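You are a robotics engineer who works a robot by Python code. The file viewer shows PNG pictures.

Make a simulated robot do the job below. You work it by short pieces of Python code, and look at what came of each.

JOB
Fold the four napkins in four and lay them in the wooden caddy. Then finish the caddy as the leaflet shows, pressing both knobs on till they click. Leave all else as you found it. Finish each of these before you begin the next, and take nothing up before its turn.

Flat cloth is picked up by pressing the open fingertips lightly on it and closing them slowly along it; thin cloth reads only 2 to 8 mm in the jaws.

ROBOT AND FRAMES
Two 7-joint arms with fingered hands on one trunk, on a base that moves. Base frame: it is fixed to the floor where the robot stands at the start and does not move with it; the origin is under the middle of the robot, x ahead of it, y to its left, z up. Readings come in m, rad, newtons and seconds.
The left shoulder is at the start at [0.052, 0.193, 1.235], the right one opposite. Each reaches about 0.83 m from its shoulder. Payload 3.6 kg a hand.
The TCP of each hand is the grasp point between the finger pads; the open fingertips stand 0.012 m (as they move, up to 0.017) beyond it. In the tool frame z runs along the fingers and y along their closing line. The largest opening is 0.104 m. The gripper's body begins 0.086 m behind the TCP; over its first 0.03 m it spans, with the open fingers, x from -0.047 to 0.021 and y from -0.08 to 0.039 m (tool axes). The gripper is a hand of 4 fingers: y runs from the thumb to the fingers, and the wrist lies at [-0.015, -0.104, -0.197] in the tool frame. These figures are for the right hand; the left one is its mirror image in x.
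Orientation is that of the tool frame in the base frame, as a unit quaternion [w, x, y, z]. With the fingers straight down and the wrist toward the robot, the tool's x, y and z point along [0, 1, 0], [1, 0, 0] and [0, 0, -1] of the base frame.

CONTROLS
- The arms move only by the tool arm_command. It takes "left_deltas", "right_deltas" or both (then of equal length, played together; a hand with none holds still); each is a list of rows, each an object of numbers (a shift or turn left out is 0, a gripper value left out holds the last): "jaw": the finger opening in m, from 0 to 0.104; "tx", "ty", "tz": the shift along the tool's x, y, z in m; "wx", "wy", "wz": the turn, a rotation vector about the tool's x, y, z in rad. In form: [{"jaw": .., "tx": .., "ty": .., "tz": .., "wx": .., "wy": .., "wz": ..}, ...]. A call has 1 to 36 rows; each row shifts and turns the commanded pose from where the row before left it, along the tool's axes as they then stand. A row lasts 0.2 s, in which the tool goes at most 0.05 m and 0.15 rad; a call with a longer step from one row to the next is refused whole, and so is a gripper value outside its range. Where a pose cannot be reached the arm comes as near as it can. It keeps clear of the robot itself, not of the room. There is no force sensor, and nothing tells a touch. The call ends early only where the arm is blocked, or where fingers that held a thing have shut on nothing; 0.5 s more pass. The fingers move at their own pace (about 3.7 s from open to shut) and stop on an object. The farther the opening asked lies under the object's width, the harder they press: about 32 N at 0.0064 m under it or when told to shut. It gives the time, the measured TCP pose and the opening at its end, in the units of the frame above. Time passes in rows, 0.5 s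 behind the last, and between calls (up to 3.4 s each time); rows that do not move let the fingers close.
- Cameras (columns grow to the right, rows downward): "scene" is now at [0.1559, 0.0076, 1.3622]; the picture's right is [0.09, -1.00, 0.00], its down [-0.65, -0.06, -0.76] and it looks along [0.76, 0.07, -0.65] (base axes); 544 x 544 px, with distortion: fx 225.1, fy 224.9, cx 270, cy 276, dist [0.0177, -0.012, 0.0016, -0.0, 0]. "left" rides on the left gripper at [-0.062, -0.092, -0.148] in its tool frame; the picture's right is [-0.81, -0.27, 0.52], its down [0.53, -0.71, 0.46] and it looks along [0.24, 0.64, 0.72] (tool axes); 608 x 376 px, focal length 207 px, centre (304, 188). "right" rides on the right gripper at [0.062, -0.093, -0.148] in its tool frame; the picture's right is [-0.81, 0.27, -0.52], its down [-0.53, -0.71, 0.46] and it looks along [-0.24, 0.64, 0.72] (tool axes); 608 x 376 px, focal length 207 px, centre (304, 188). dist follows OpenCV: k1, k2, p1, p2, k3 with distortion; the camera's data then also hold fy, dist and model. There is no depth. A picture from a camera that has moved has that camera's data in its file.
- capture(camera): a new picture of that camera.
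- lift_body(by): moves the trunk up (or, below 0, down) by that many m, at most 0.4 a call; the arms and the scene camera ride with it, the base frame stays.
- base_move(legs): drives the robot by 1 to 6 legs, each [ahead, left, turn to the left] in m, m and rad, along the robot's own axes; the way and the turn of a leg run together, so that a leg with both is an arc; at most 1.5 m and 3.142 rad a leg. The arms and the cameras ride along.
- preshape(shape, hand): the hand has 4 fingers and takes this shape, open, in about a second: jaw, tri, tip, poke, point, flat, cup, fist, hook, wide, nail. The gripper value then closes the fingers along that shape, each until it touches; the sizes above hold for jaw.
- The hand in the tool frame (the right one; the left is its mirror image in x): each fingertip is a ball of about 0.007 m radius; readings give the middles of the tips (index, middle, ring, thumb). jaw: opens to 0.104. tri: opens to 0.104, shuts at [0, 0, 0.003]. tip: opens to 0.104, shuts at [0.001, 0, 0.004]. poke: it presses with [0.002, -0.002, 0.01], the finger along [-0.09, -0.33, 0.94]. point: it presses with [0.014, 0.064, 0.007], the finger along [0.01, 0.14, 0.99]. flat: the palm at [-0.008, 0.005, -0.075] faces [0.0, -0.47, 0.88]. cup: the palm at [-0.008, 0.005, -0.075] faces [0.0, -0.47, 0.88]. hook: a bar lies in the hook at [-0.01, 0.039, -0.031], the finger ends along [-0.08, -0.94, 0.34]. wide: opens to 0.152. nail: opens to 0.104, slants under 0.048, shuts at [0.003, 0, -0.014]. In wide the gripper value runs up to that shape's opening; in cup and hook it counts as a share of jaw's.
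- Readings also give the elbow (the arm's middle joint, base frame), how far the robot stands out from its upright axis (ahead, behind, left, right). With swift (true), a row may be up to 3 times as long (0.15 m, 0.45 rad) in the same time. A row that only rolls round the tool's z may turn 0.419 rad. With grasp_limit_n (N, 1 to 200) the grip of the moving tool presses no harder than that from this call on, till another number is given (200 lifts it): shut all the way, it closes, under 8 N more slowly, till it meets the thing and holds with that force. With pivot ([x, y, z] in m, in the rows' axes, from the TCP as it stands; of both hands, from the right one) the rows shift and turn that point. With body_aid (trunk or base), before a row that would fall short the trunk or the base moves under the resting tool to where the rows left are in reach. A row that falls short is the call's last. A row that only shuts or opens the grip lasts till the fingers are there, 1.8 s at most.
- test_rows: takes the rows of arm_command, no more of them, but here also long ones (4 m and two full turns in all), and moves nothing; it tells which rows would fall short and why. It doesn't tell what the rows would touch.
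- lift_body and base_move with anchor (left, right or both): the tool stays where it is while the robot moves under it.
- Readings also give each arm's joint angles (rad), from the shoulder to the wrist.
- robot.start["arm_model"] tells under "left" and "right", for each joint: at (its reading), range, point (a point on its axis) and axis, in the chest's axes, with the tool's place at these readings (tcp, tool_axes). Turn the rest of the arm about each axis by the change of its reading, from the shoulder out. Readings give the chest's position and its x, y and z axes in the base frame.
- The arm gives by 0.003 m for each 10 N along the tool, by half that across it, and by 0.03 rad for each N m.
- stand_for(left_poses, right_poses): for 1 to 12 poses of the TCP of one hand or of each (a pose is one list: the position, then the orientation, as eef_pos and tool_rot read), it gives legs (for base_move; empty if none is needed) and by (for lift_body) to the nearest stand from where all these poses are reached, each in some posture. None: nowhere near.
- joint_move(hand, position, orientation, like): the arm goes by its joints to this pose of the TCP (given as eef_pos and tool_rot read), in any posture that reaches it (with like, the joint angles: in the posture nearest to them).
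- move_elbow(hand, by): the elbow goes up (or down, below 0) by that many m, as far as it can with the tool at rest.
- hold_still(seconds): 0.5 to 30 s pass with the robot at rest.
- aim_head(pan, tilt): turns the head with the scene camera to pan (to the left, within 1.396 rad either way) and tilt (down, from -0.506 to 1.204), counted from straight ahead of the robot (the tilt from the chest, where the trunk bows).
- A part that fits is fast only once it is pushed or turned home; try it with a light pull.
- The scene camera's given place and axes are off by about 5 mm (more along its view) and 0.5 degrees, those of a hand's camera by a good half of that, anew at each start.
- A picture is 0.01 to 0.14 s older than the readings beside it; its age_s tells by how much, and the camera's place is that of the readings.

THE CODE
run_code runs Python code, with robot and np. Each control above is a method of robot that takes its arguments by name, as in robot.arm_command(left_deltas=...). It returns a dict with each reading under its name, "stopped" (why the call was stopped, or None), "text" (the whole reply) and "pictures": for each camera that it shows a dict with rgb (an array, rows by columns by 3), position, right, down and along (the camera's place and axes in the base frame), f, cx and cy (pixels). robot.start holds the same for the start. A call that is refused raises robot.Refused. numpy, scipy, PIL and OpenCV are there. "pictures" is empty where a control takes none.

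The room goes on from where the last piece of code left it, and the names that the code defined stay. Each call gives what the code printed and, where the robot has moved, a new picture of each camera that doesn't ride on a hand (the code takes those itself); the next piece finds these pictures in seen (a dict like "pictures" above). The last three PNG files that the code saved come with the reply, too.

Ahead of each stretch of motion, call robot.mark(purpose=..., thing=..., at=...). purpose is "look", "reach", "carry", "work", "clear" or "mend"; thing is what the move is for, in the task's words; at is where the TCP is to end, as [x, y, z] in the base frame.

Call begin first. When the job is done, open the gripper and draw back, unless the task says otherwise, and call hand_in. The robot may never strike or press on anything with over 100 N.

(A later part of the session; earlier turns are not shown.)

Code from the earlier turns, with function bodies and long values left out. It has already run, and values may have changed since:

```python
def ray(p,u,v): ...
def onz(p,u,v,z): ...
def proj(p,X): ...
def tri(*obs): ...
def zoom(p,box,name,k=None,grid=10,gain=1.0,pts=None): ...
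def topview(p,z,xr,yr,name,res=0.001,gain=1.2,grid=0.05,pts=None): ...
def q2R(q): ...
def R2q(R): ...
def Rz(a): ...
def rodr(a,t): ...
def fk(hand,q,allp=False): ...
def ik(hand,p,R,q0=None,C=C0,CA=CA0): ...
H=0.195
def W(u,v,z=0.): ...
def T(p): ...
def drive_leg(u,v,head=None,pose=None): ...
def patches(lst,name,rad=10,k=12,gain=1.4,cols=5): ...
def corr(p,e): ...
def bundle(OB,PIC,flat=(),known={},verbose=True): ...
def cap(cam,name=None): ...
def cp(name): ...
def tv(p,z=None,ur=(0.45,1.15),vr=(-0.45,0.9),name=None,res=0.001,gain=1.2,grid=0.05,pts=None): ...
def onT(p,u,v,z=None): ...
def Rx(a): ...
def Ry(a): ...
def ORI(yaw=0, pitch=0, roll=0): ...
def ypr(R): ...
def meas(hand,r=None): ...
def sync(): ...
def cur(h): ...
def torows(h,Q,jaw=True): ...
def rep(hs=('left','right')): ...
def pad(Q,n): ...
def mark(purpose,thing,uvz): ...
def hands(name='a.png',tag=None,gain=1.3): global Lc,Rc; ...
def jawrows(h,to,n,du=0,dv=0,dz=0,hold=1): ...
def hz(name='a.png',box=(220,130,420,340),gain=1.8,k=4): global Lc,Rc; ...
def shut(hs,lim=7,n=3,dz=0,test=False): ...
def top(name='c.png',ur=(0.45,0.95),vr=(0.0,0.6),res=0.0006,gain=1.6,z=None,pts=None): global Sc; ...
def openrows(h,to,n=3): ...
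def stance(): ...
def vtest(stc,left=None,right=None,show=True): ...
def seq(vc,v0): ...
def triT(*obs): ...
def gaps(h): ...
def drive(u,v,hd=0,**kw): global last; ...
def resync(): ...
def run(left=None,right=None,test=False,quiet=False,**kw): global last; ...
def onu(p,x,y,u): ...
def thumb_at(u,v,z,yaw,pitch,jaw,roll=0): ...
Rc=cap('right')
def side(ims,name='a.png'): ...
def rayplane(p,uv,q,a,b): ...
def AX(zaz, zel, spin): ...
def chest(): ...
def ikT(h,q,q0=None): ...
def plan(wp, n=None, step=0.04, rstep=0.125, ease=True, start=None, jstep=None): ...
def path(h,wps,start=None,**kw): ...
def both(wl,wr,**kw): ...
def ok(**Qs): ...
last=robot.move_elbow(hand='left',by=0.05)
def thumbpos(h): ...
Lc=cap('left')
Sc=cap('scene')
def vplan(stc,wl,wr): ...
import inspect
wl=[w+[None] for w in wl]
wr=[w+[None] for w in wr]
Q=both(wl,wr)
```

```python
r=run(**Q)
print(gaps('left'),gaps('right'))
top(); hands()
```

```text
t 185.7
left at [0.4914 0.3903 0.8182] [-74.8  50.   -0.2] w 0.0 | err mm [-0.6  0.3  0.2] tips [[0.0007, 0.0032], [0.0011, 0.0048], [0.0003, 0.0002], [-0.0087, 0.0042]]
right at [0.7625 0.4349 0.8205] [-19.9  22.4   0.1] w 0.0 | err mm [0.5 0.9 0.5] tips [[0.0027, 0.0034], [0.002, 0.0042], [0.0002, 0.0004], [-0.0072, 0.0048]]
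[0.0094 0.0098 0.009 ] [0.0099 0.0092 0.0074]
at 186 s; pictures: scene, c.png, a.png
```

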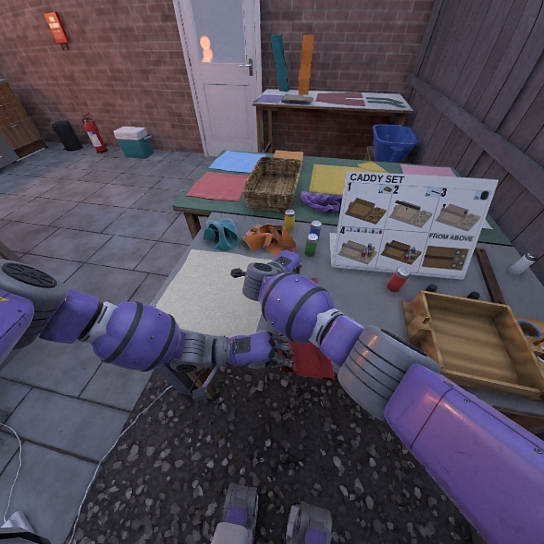

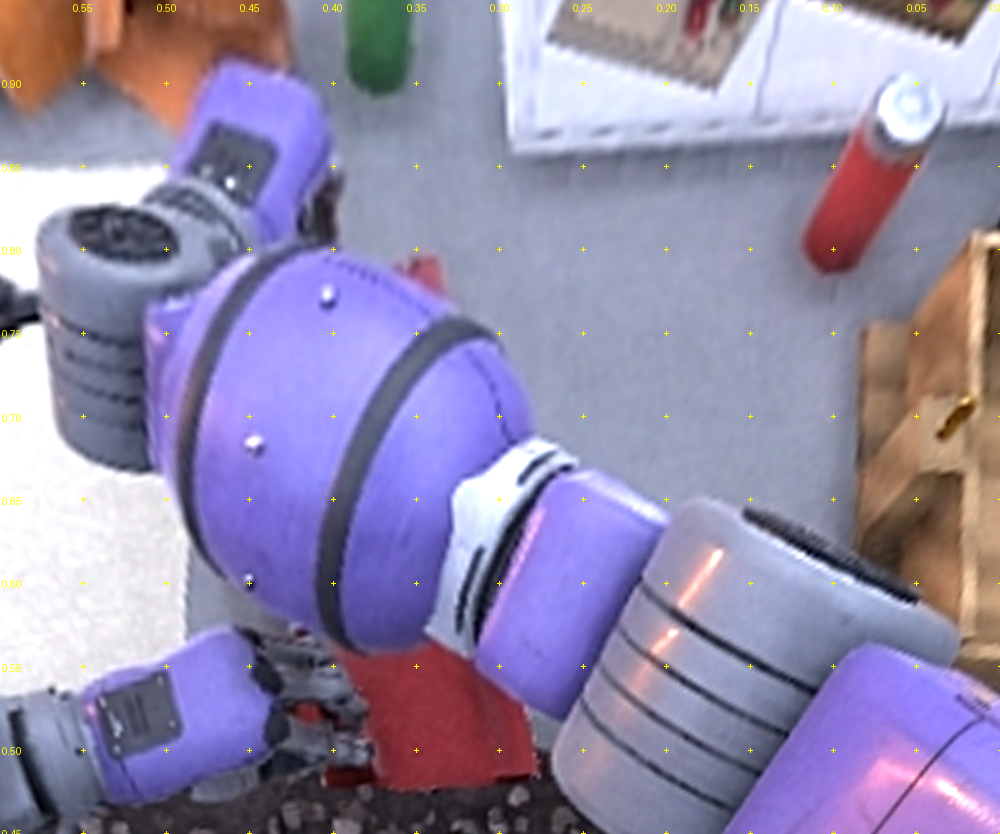

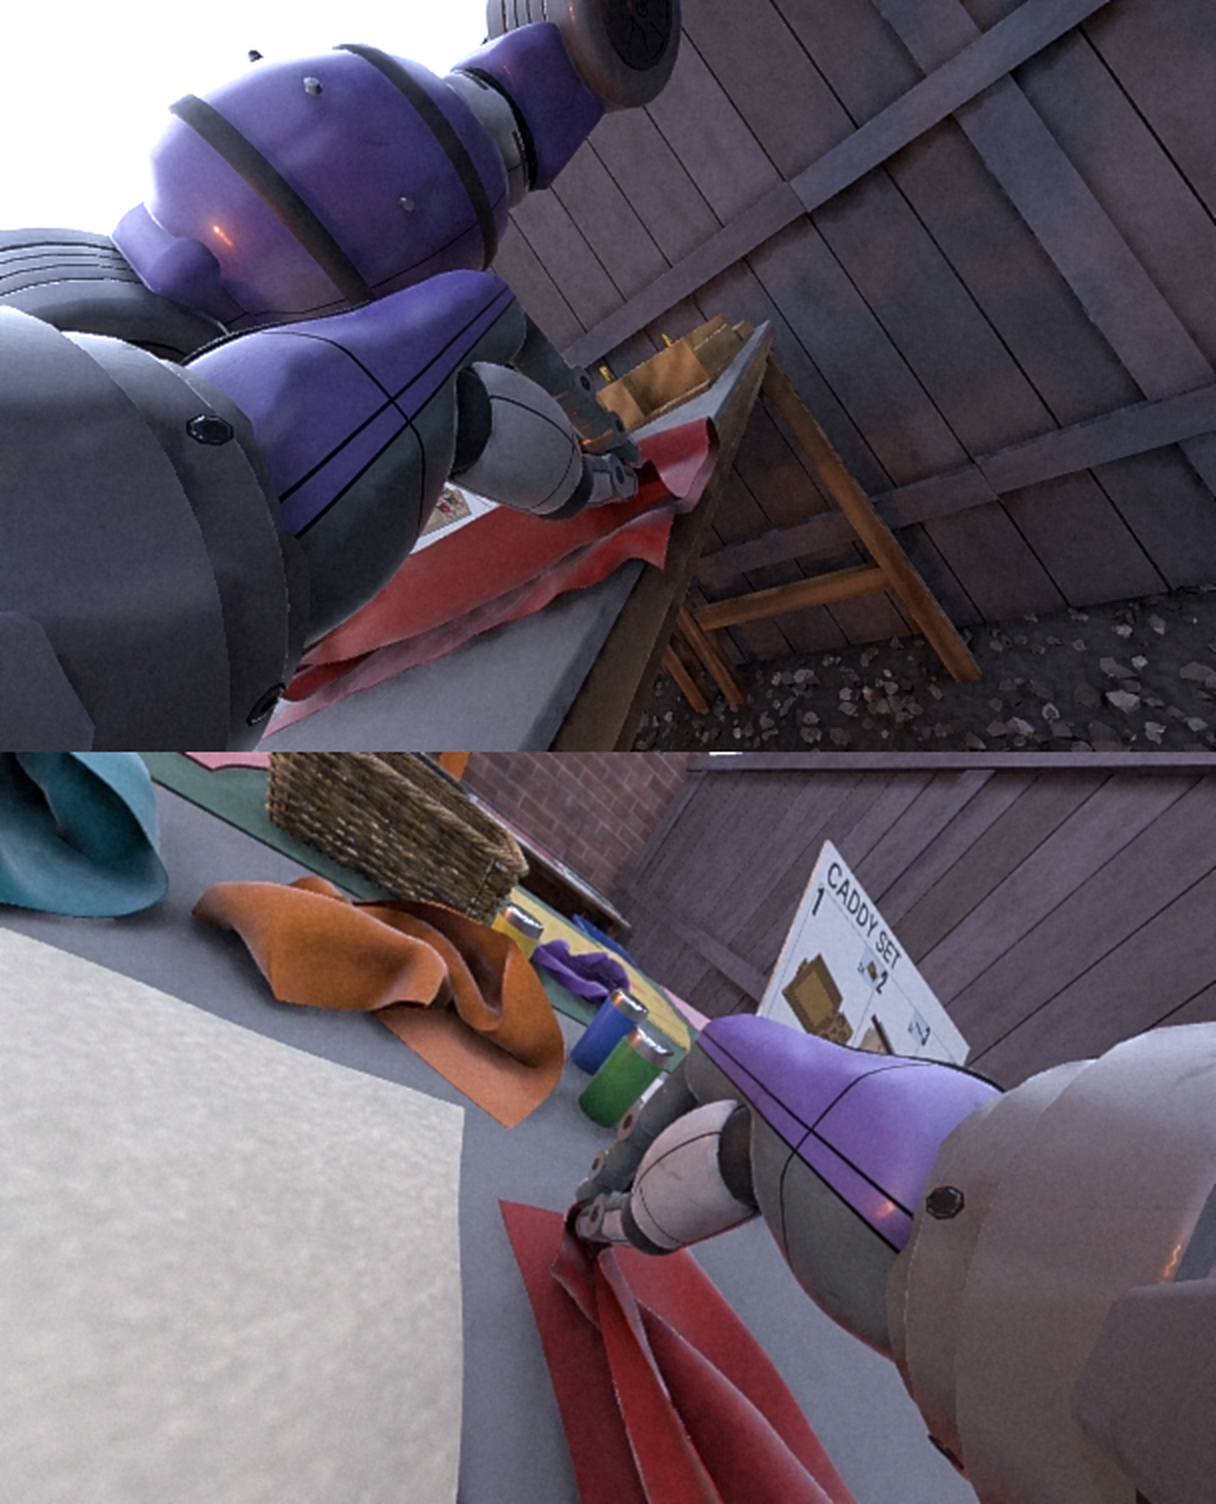

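```python
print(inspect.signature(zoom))
zoom(Lc,(130,170,400,376),'a.png',k=5,gain=1.7)
zoom(Rc,(220,190,460,376),'b.png',k=5,gain=1.6)
zoom(Sc,(230,250,360,400),'c.png',k=7,gain=1.5)
```

```text
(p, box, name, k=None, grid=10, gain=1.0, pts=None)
at 186 s; pictures: a.png, b.png, c.png
```

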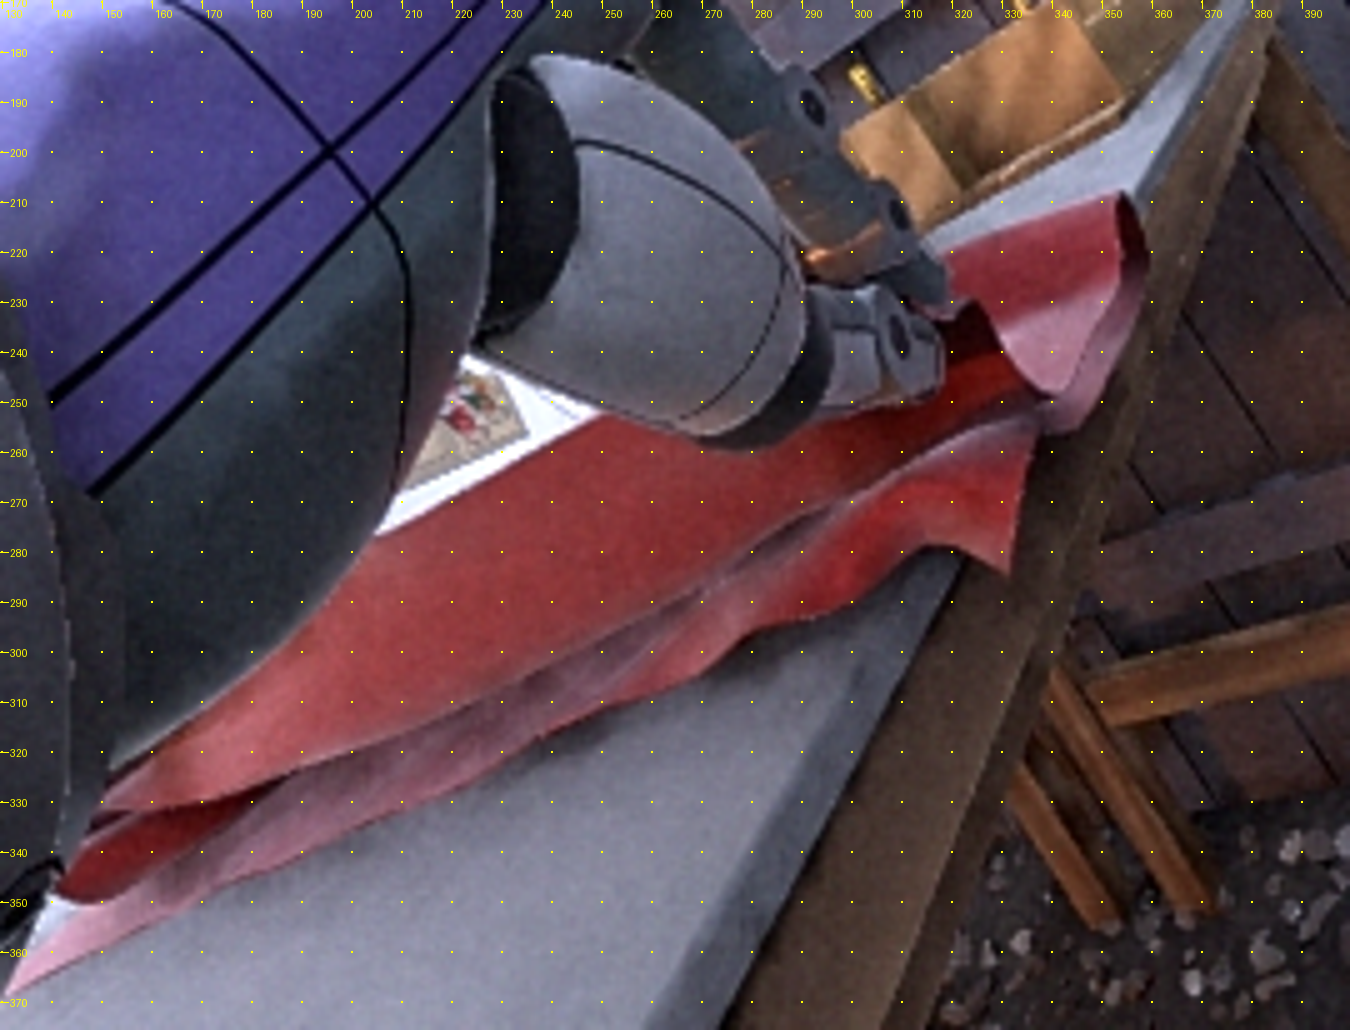

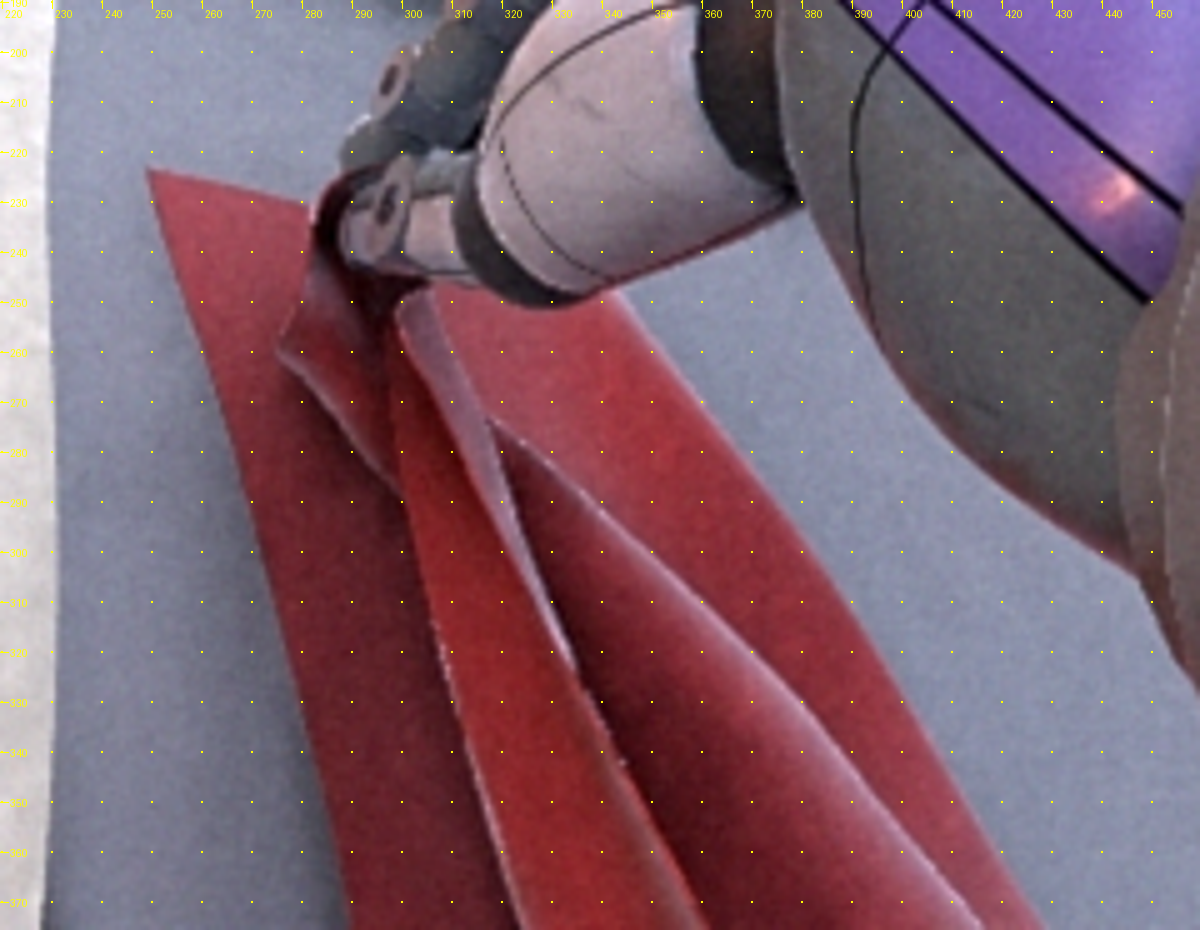

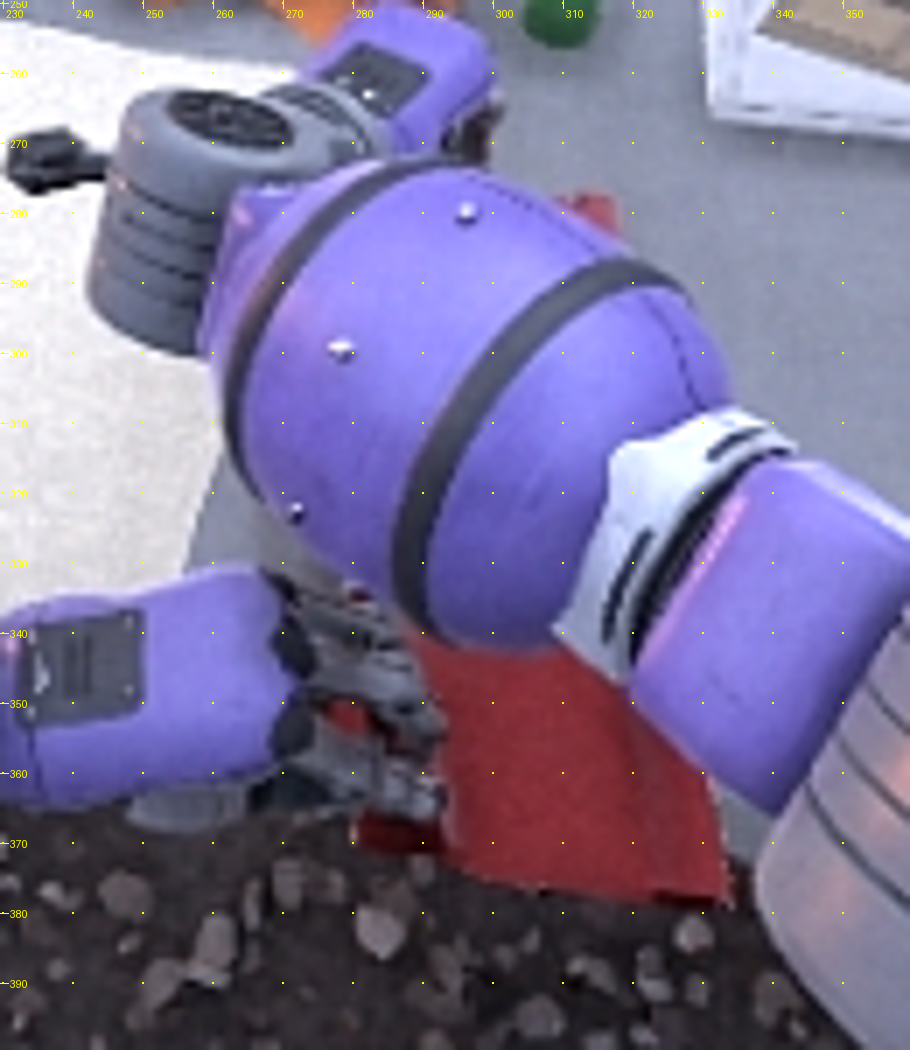

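```python
print(AX(0,-70,0),AX(0,-70,-60),AX(0,-70,60))
print(np.round(ORI(*AX(0,-70,60)),2), np.round(ORI(*AX(0,-70,-60)),2), H)
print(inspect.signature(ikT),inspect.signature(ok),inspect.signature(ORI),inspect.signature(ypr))
print(last['right'].keys() if 'right' in last else last.keys())
for el in (-80,-70,-55,-40):
  for sp in (-100,-80,-60,-40,40,60,80,100):
    for az in (-30,0,20):
        a=AX(az,el,sp)
        Q=dict(right=path('right',[[0.765,0.44,0.83,*a,None]]))
        try: o=ok(**Q)
        except Exception as e: o=str(e)[:30]
        if o: print(el,sp,az,np.round(a),o)
```

```text
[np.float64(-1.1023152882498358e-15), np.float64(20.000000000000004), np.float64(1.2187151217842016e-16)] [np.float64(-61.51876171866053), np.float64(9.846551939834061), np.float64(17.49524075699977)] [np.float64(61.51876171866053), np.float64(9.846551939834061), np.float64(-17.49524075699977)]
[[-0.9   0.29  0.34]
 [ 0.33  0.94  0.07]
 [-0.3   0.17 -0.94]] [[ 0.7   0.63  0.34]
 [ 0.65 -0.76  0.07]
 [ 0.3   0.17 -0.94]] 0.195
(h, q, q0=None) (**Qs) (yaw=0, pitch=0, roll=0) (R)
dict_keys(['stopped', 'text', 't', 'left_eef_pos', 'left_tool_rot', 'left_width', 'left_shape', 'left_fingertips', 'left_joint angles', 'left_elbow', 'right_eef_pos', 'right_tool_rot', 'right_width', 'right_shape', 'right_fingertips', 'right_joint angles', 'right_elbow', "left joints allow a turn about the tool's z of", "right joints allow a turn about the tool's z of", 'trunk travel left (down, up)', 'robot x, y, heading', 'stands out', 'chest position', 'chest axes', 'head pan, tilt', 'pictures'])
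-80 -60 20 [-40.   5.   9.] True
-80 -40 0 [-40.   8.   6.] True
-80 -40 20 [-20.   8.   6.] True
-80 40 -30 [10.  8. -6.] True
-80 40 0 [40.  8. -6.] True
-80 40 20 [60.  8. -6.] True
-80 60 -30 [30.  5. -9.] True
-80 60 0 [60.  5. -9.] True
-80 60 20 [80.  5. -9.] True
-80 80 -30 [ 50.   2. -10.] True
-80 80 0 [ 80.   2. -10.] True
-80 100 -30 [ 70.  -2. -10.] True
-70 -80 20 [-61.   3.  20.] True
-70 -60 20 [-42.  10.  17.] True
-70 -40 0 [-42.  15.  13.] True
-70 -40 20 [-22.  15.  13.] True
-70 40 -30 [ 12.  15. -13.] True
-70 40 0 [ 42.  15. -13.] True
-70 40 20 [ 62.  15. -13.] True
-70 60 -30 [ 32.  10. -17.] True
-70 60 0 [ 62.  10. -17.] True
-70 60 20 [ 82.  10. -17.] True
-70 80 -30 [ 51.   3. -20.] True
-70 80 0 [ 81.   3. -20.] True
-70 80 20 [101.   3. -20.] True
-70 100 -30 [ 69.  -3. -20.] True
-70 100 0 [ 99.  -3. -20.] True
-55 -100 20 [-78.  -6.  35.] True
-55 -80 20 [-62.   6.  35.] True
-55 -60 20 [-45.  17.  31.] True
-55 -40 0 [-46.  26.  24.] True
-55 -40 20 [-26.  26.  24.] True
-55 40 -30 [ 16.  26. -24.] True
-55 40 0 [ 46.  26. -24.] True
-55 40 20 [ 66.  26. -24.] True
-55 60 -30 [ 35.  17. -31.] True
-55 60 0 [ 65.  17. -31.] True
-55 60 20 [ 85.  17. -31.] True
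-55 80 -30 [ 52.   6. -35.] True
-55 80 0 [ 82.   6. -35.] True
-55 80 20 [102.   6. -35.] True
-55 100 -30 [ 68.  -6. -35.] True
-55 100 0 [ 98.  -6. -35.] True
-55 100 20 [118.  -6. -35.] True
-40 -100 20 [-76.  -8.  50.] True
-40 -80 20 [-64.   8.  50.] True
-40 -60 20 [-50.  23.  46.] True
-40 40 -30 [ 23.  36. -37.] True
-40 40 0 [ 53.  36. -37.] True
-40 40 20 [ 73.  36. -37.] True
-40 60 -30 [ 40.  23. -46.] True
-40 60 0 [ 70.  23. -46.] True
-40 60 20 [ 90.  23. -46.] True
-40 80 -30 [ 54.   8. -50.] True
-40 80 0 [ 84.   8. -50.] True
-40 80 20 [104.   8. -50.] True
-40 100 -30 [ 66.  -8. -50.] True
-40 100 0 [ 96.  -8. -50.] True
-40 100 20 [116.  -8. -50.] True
at 186 s; pictures: scene
```

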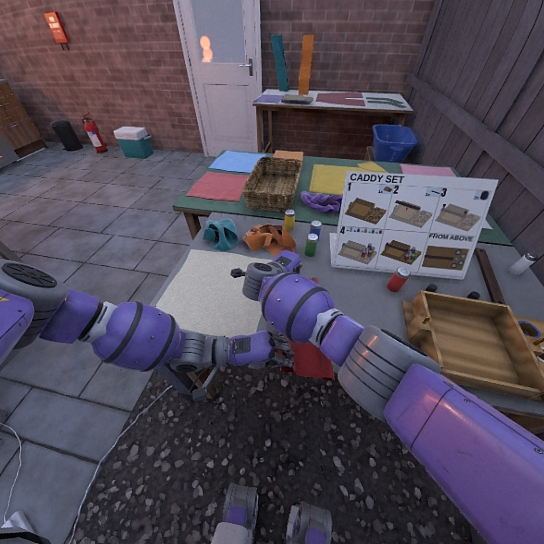

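```python
def N(ws): return [list(w)+[None] if len(w)==6 else list(w) for w in ws]
def tryit(a1,a2,a3,a4):
    wl=N([[0.492,0.335,0.875,-72,40,0],[0.494,0.26,0.905,-68,25,0],[0.498,0.185,0.872,-65,12,0],
      [0.495,0.235,0.885,-68,20,0],[0.492,0.315,0.855,-72,38,0],[0.49,0.392,0.818,-75,50,0]])
    wr=N([[0.768,0.38,0.88,*a1],[0.774,0.305,0.905,*a2],[0.778,0.23,0.872,*a3],
      [0.776,0.28,0.885,*a3],[0.772,0.36,0.855,*a4],[0.77,0.437,0.822,*a4]])
    return wl,wr
for az,el,sp in [(15,-58,-90),(5,-55,-80),(10,-50,-85),(0,-55,-65),(0,-48,-75),(10,-55,-75)]:
    wl,wr=tryit(AX(15,-60,-60),AX(az,el,sp+10),AX(az,el,sp),AX(20,-57,-95))
    Q=both(wl,wr)
    print(az,el,sp,np.round(AX(az,el,sp)),len(Q['left']),ok(**Q),ok(left=Q['left']),ok(right=Q['right']))
```

```text
15 -58 -90 [-75.  -0.  32.] 19 False False True
5 -55 -80 [-77.   6.  35.] 19 False False True
10 -50 -85 [-76.   3.  40.] 19 False False True
0 -55 -65 [-69.  14.  32.] 18 False False True
0 -48 -75 [-79.  10.  41.] 19 False False True
10 -55 -75 [-68.   9.  34.] 18 False False True
at 186 s; pictures: scene
```

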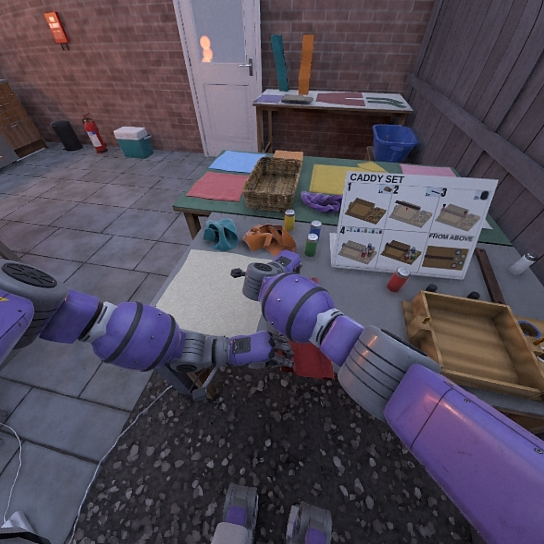

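```python
wl,wr=tryit(AX(15,-60,-60),AX(15,-58,-80),AX(15,-58,-90),AX(20,-57,-95))
Q=both(wl,wr)
try:
    r=run(left=Q['left'],test=True)
except Exception as e: print(e)
for y,p in [(-65,12),(-65,22),(-65,30),(-75,25),(-55,25),(-75,35),(-85,30)]:
    wl=N([[0.492,0.335,0.875,-72,40,0],[0.494,0.26,0.905,-68,28,0],[0.498,0.185,0.872,y,p,0],
      [0.495,0.235,0.885,-68,28,0],[0.492,0.315,0.855,-72,38,0],[0.49,0.392,0.818,-75,50,0]])
    Q=both(wl,wr); print(y,p,ok(**Q))
```

```text
left hand would fall short: row 4, 5, 6, 7, 8, 9, 10, 11, 16, 17, 18, 19 (row 4: the arm would meet the other arm; short by 0.004 m and 0.017 rad; another posture of the arm reaches the last pose; with body_aid the robot looks for a place from which the rows are in reach)
-65 12 False
-65 22 False
-65 30 False
-75 25 False
-55 25 False
-75 35 False
-85 30 False
at 186 s; pictures: scene
```

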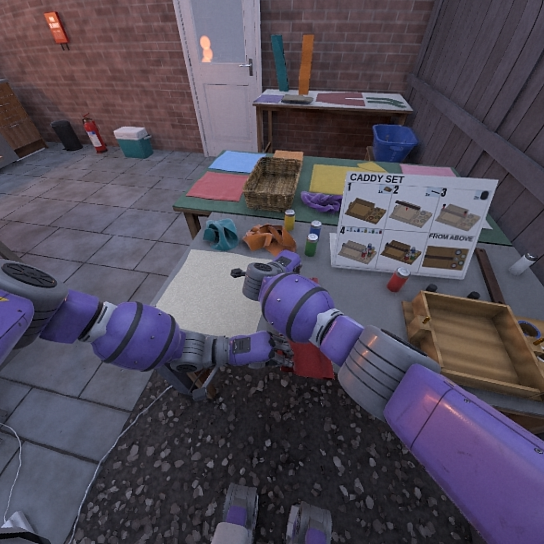

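```python
def why(**Q):
    try: r=run(test=True,**Q)
    except Exception as e: print(e)
wl,wr=tryit(AX(15,-60,-60),AX(15,-58,-80),AX(15,-58,-90),AX(20,-57,-95))
Q=both(wl,wr); why(**Q)
wl,wr=tryit(AX(15,-65,-40),AX(15,-65,-50),AX(15,-65,-50),AX(20,-62,-75))
Q=both(wl,wr); why(**Q)
wl,wr=tryit((-10,25,0),(0,25,0),(0,25,0),(-20,22,0))
Q=both(wl,wr); why(**Q)
print(T(np.array(last['right_elbow'])),T(np.array(last['left_elbow'])),last['right_joint angles'],last['left_joint angles'])
```

```text
left hand would fall short: row 8, 9, 10, 11 (row 8: the arm would meet the other arm; short by 0.011 m and 0.035 rad; another posture of the arm reaches the last pose; with body_aid the robot looks for a place from which the rows are in reach)
left hand would fall short: row 6, 8 (row 6: the arm would meet the other arm; short by 0.025 m and 0.087 rad; another posture of the arm reaches the last pose; with body_aid the robot looks for a place from which the rows are in reach)
every row is in reach
[0.41709569 0.26418779 1.04      ] [0.38276119 0.76126137 1.099     ] [1.208, -0.227, -1.21, 0.768, -0.363, -1.232, 1.6] [1.412, 0.803, -2.189, 1.634, 0.867, 0.834, 0.007]
at 186 s; pictures: scene
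```

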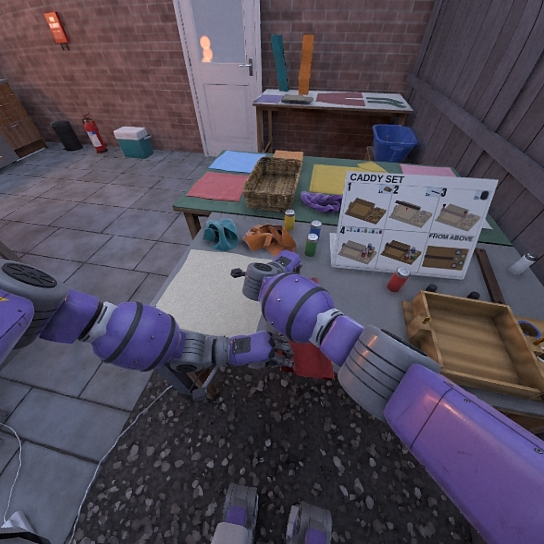

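```python
def tryit2(A,pl=(40,28,20,28,42,52)):
    wl=N([[0.492,0.335,0.875,-72,pl[0],0],[0.494,0.26,0.905,-68,pl[1],0],[0.498,0.185,0.872,-65,pl[2],0],
      [0.495,0.235,0.885,-68,pl[3],0],[0.492,0.315,0.855,-72,pl[4],0],[0.49,0.392,0.818,-75,pl[5],0]])
    P=[[0.766,0.38,0.88],[0.77,0.305,0.905],[0.773,0.23,0.872],[0.773,0.28,0.885],[0.772,0.36,0.855],[0.77,0.437,0.824]]
    return wl,N([[*p,*a] for p,a in zip(P,A)])
cands=[[AX(15,-60,-60),AX(15,-58,-80),AX(15,-58,-90),AX(15,-58,-90),AX(20,-57,-95),AX(20,-57,-95)],
[AX(10,-70,-50),AX(10,-72,-65),AX(10,-72,-70),AX(10,-70,-75),AX(20,-62,-90),AX(20,-57,-95)],
[(-20,20,0),(-20,20,5),(-20,20,5),AX(15,-65,-50),AX(20,-60,-75),AX(20,-57,-95)],
[(-10,25,0),(0,25,0),(0,25,0),AX(15,-65,-35),AX(20,-60,-65),AX(20,-57,-95)]]
for A in cands:
  for pl in [(40,28,20,28,42,52),(45,40,35,40,48,52)]:
    wl,wr=tryit2(A,pl); Q=both(wl,wr); print(len(Q['left']),end=' '); why(**Q)
```

```text
18 left hand would fall short: row 8, 10, 11 (row 8: the arm would meet the other arm; short by 0.022 m and 0.052 rad; another posture of the arm reaches the last pose; with body_aid the robot looks for a place from which the rows are in reach)
18 left hand would fall short: row 9 (row 9: the arm would meet the other arm; short by 0.013 m and 0.017 rad; another posture of the arm reaches the last pose; with body_aid the robot looks for a place from which the rows are in reach)
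16 every row is in reach
16 every row is in reach
18 every row is in reach
18 every row is in reach
21 every row is in reach
21 every row is in reach
at 186 s; pictures: scene
```

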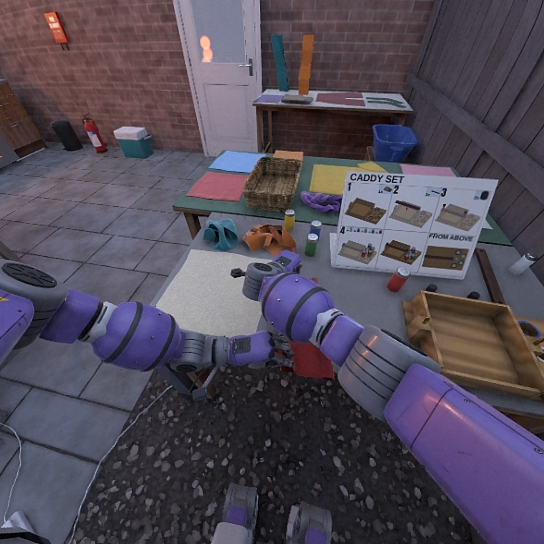

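```python
wl,wr=tryit2(cands[1],(40,28,20,28,42,52))
mark('mend','red napkin',(0.498,0.185,0.872))
Q=both(wl[:3],wr[:3]); r=run(**Q)
print(gaps('left'),gaps('right'))
top(); hands()
```

```text
t 188.9
left at [0.4983 0.186  0.8722] [-65.   20.1  -0.3] w 0.0 | err mm [0.3 1.  0.2] tips [[0.0021, 0.0046], [0.0011, 0.0048], [0.0003, 0.0002], [-0.0077, 0.0039]]
right at [0.7735 0.2306 0.8717] [-60.7   6.2  16.8] w 0.0 | err mm [ 0.5  0.6 -0.3] tips [[0.0027, 0.0034], [0.002, 0.0042], [0.0002, 0.0004], [-0.0072, 0.0048]]
[0.0098 0.0088 0.008 ] [0.0099 0.0092 0.0074]
at 190 s; pictures: scene, c.png, a.png
```

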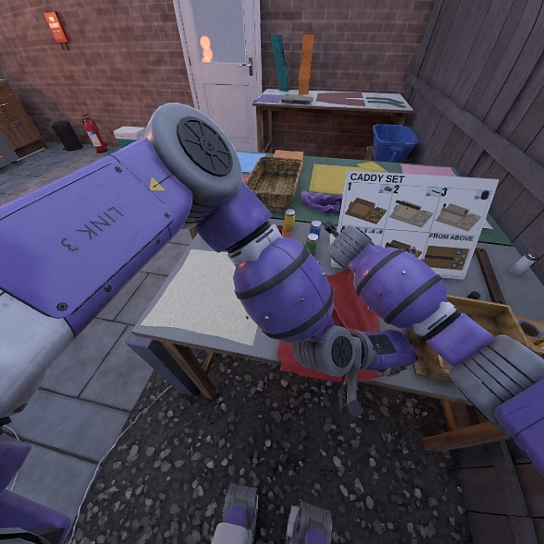

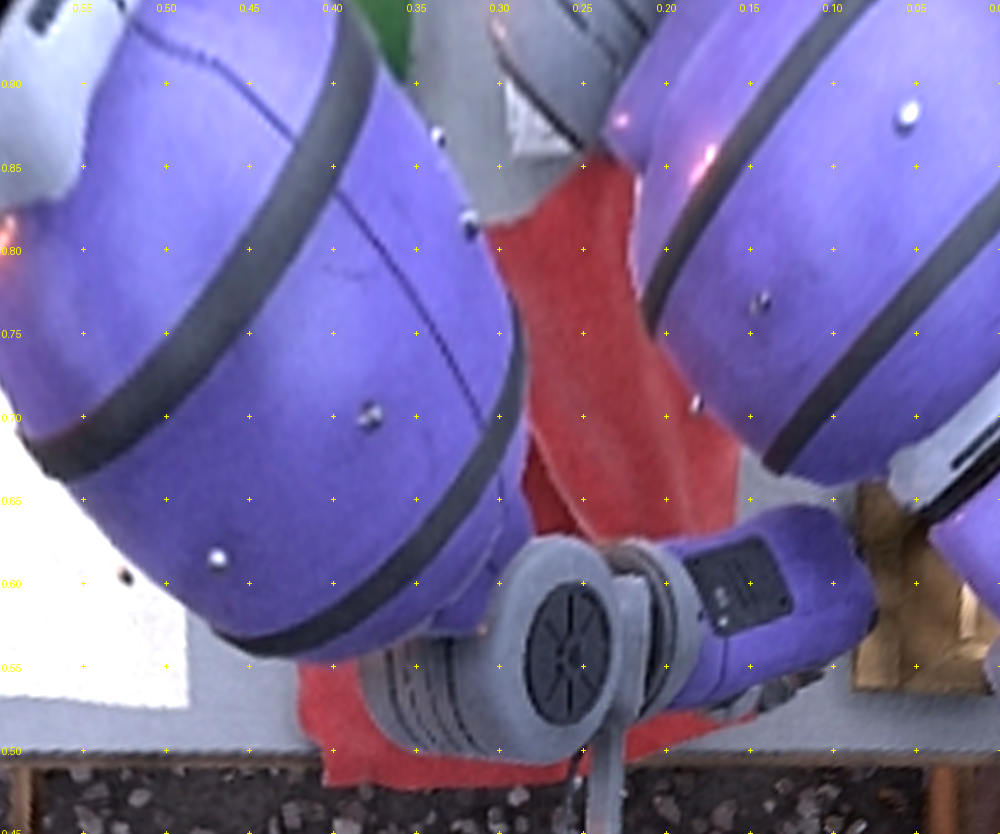

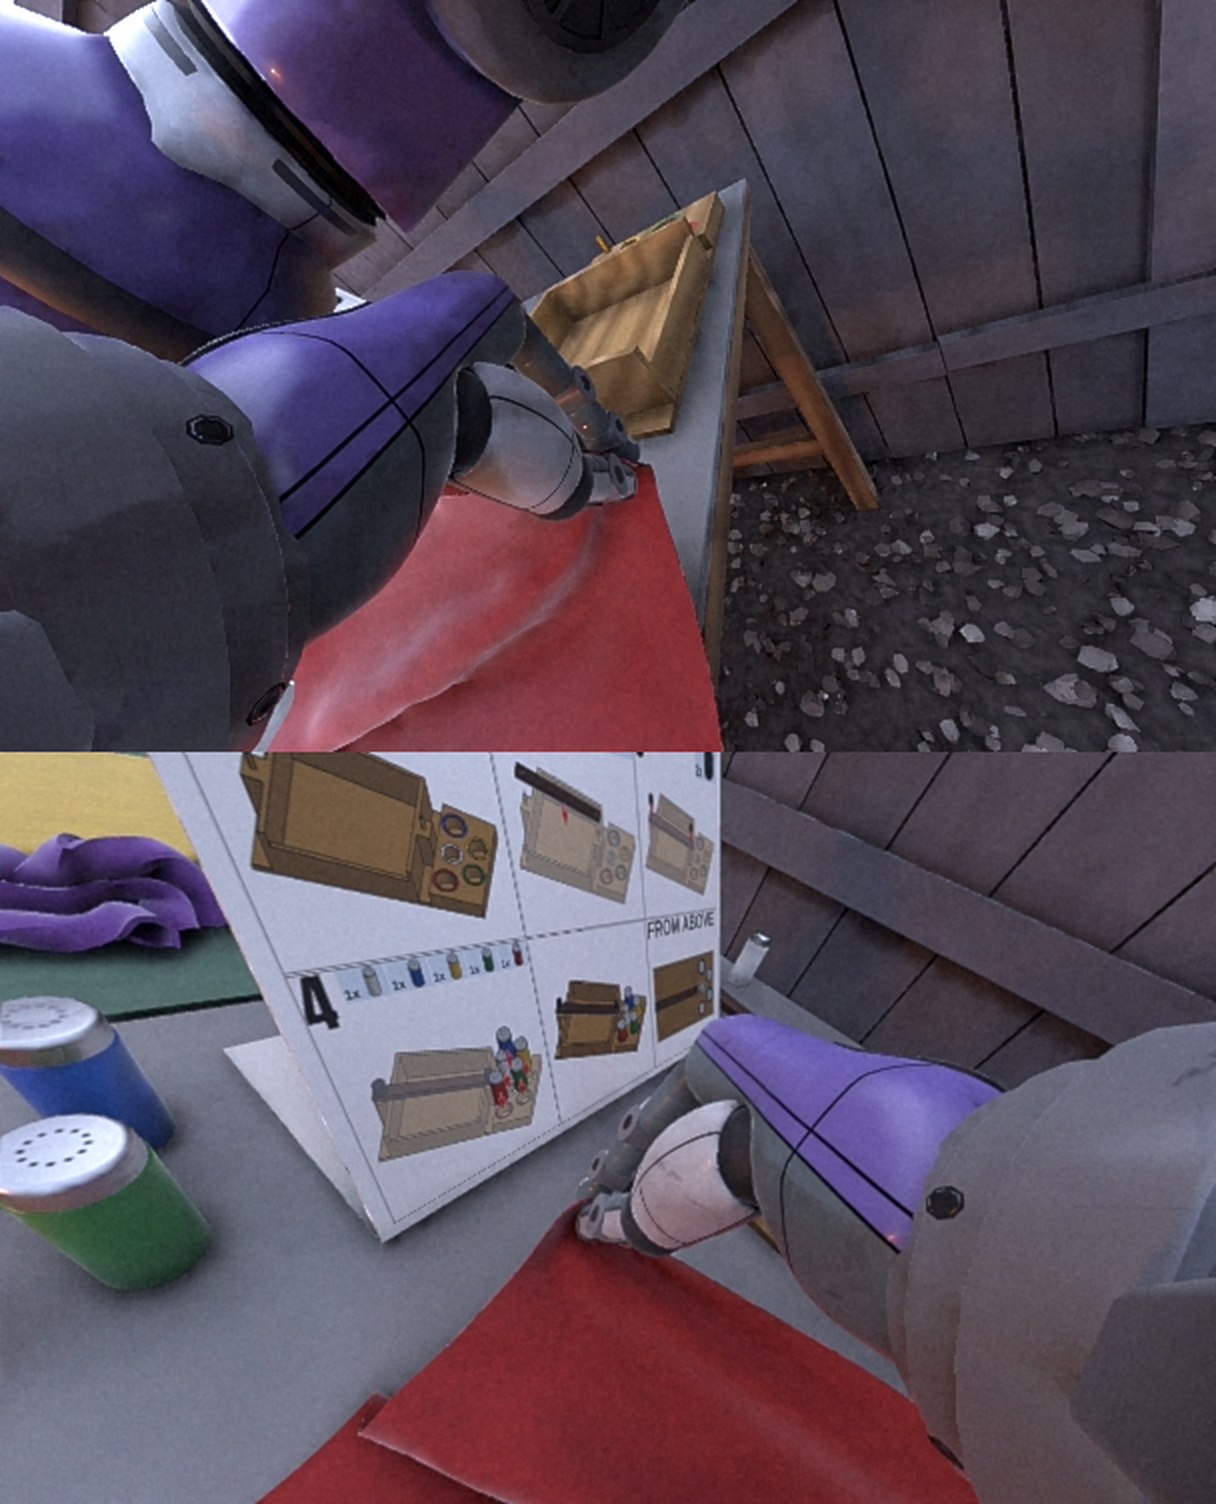

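```python
print(onT(Rc,180,341,0.795),onT(Rc,188,322,0.79),onT(Rc,250,375,0.795))
for vl,vr in [(0.15,0.17),(0.16,0.17),(0.17,0.17)]:
  for pl in (20,30):
    wl=N([[0.499,0.18,0.885,-65,pl,0],[0.50,vl,0.858,-65,pl,0]])
    wr=N([[0.776,0.20,0.895,*AX(10,-72,-68)],[0.778,vr,0.855,*AX(8,-72,-62)]])
    Q=both(wl,wr); print(vl,vr,pl,end=' '); why(**Q)
```

```text
[0.7787 0.3417 0.795 ] [0.7882 0.3312 0.79  ] [0.722  0.3146 0.795 ]
0.15 0.17 20 every row is in reach
0.15 0.17 30 every row is in reach
0.16 0.17 20 every row is in reach
0.16 0.17 30 every row is in reach
0.17 0.17 20 every row is in reach
0.17 0.17 30 every row is in reach
at 190 s; pictures: scene
```

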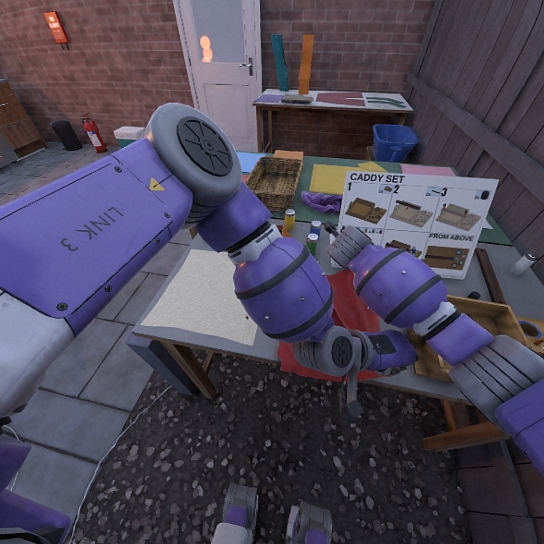

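```python
wl=N([[0.499,0.175,0.878,-65,20,0],[0.50,0.155,0.86,-65,20,0]])
wr=N([[0.776,0.205,0.888,*AX(10,-72,-70)],[0.779,0.175,0.858,*AX(8,-72,-66)]])
r=run(**both(wl,wr))
print(gaps('left'),gaps('right'))
top(); hands()
```

```text
t 190.6
left at [0.5004 0.155  0.8603] [-65.   20.   -0.2] w 0.0 | err mm [ 0.4 -0.   0.3] tips [[0.0021, 0.0046], [0.0011, 0.0048], [-0.0006, 0.0011], [-0.0077, 0.0039]]
right at [0.7788 0.1756 0.8576] [-59.2   7.1  16.3] w 0.0 | err mm [-0.2  0.6 -0.4] tips [[0.0027, 0.0034], [0.0011, 0.0041], [0.0002, 0.0004], [-0.0072, 0.0048]]
[0.0098 0.0088 0.0071] [0.0099 0.0083 0.0074]
at 191 s; pictures: scene, c.png, a.png
```

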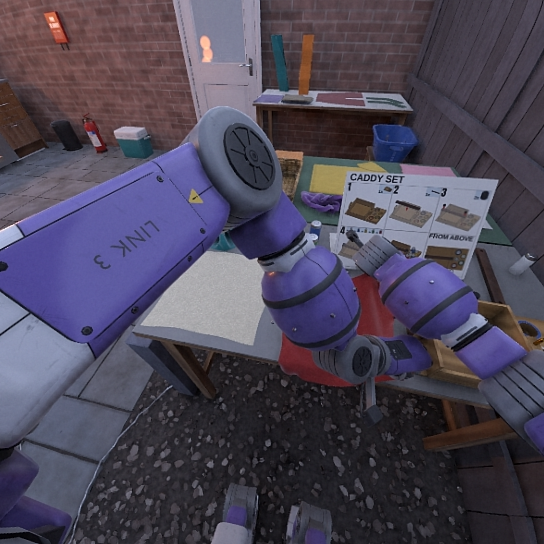

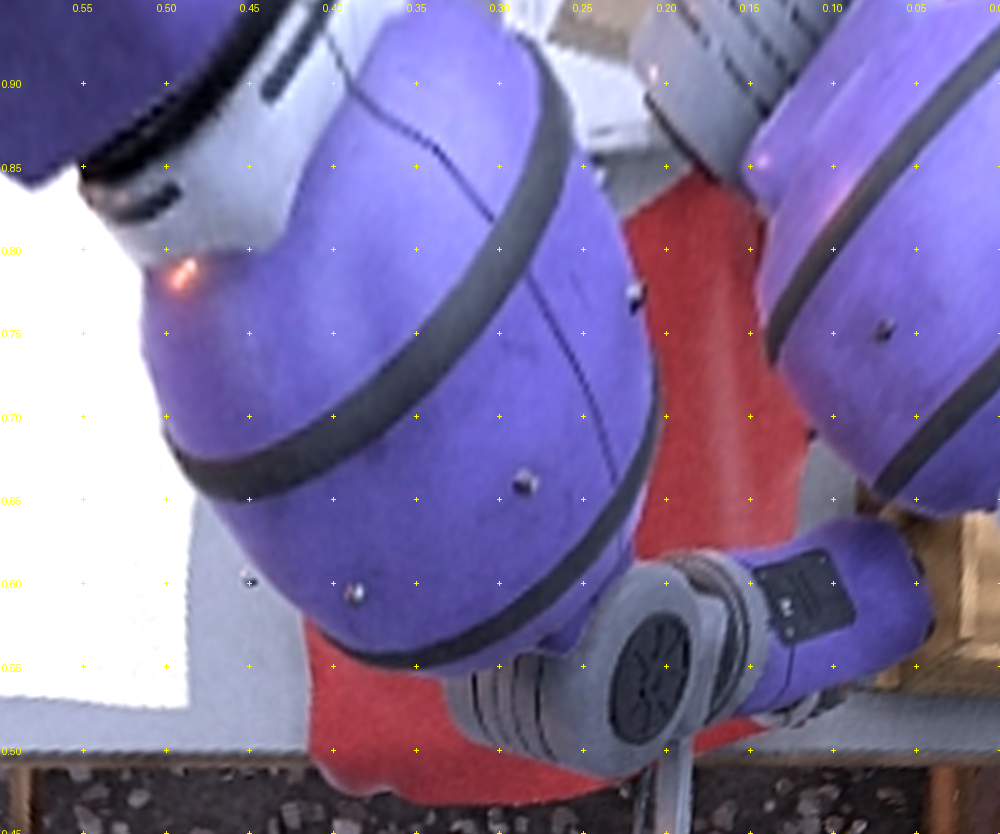

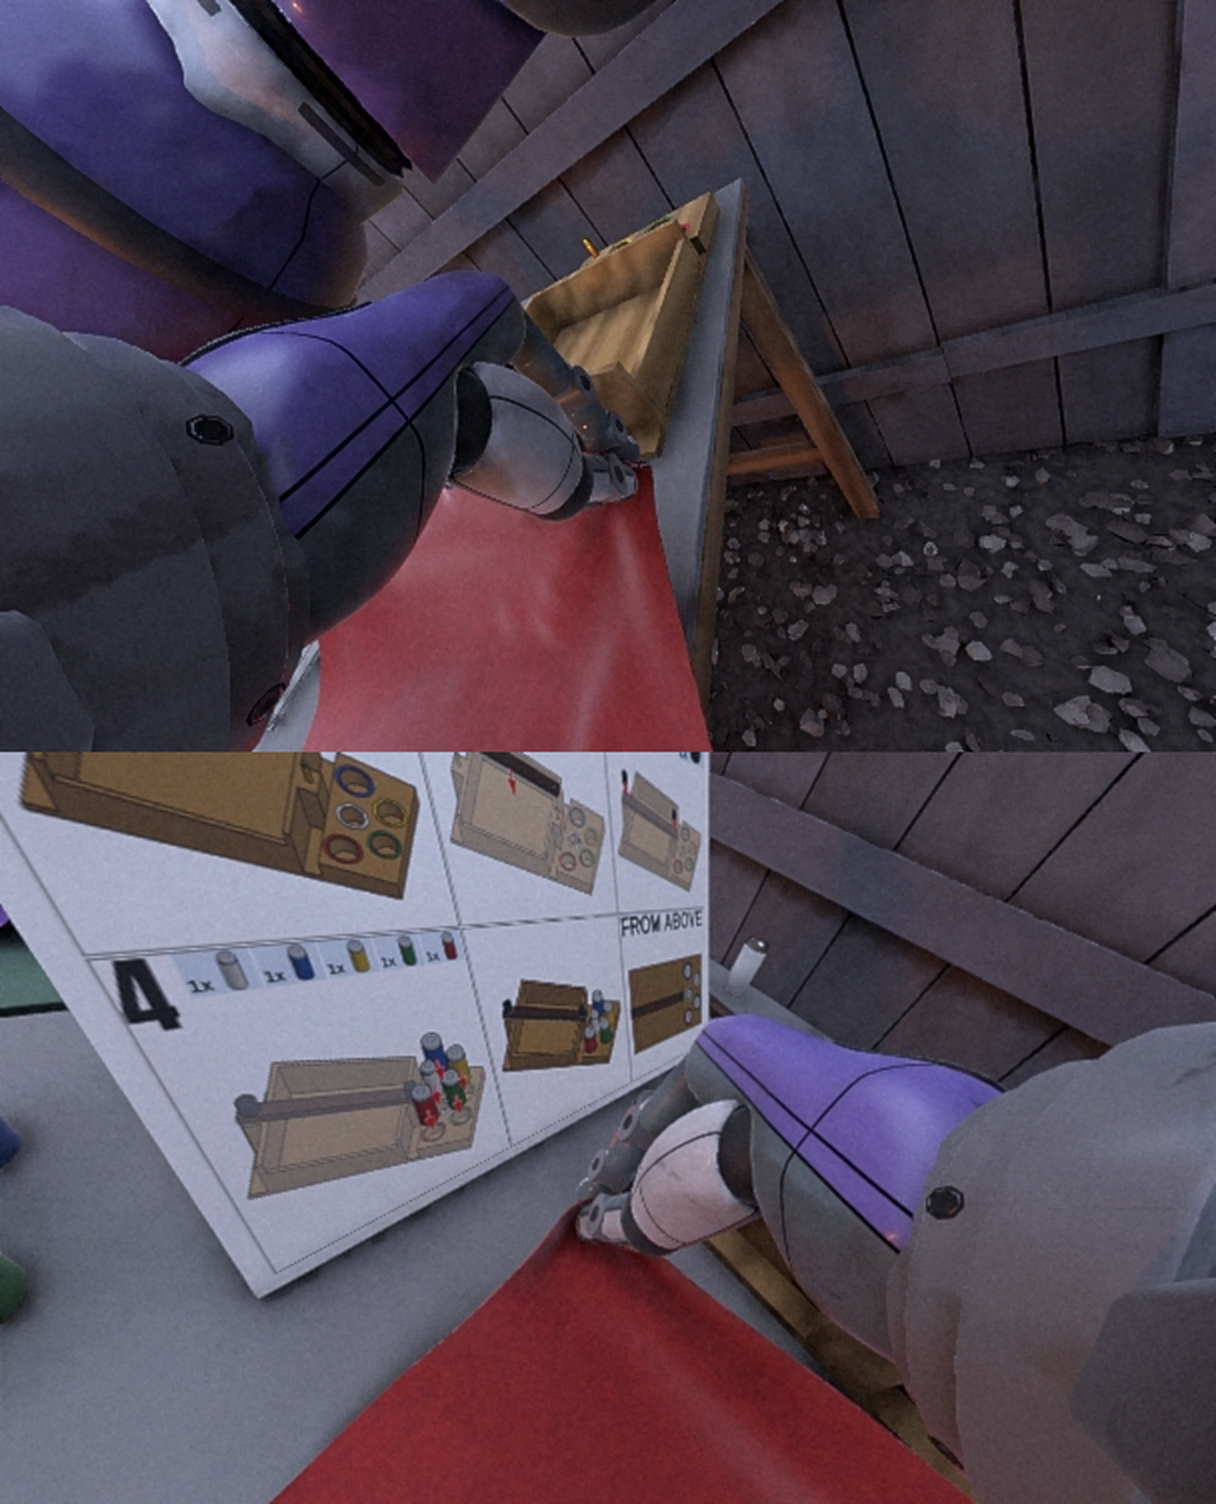

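```python
mark('work','red napkin',(0.49,0.392,0.818))
wl=N([[0.497,0.205,0.868,-66,20,0],[0.494,0.265,0.872,-68,28,0],[0.491,0.345,0.848,-72,42,0]])
wr=N([[0.777,0.235,0.866,*AX(10,-72,-70)],[0.776,0.30,0.872,*AX(10,-70,-78)],[0.773,0.385,0.848,*AX(20,-62,-92)]])
r=run(**both(wl,wr))
print(gaps('left'),gaps('right'))
top(); hands()
```

```text
t 192.6
left at [0.4921 0.347  0.8482] [-72.   41.8   0.3] w 0.0 | err mm [1.1 2.  0.2] tips [[0.0021, 0.0046], [0.0011, 0.0048], [-0.0006, 0.0011], [-0.0077, 0.0039]]
right at [0.7718 0.3865 0.8476] [-72.   -0.8  27.9] w 0.0 | err mm [-1.2  1.5 -0.4] tips [[0.0027, 0.0034], [0.0011, 0.0041], [0.0002, 0.0004], [-0.0072, 0.0048]]
[0.0098 0.0088 0.0071] [0.0099 0.0083 0.0074]
at 193 s; pictures: scene, c.png, a.png
```

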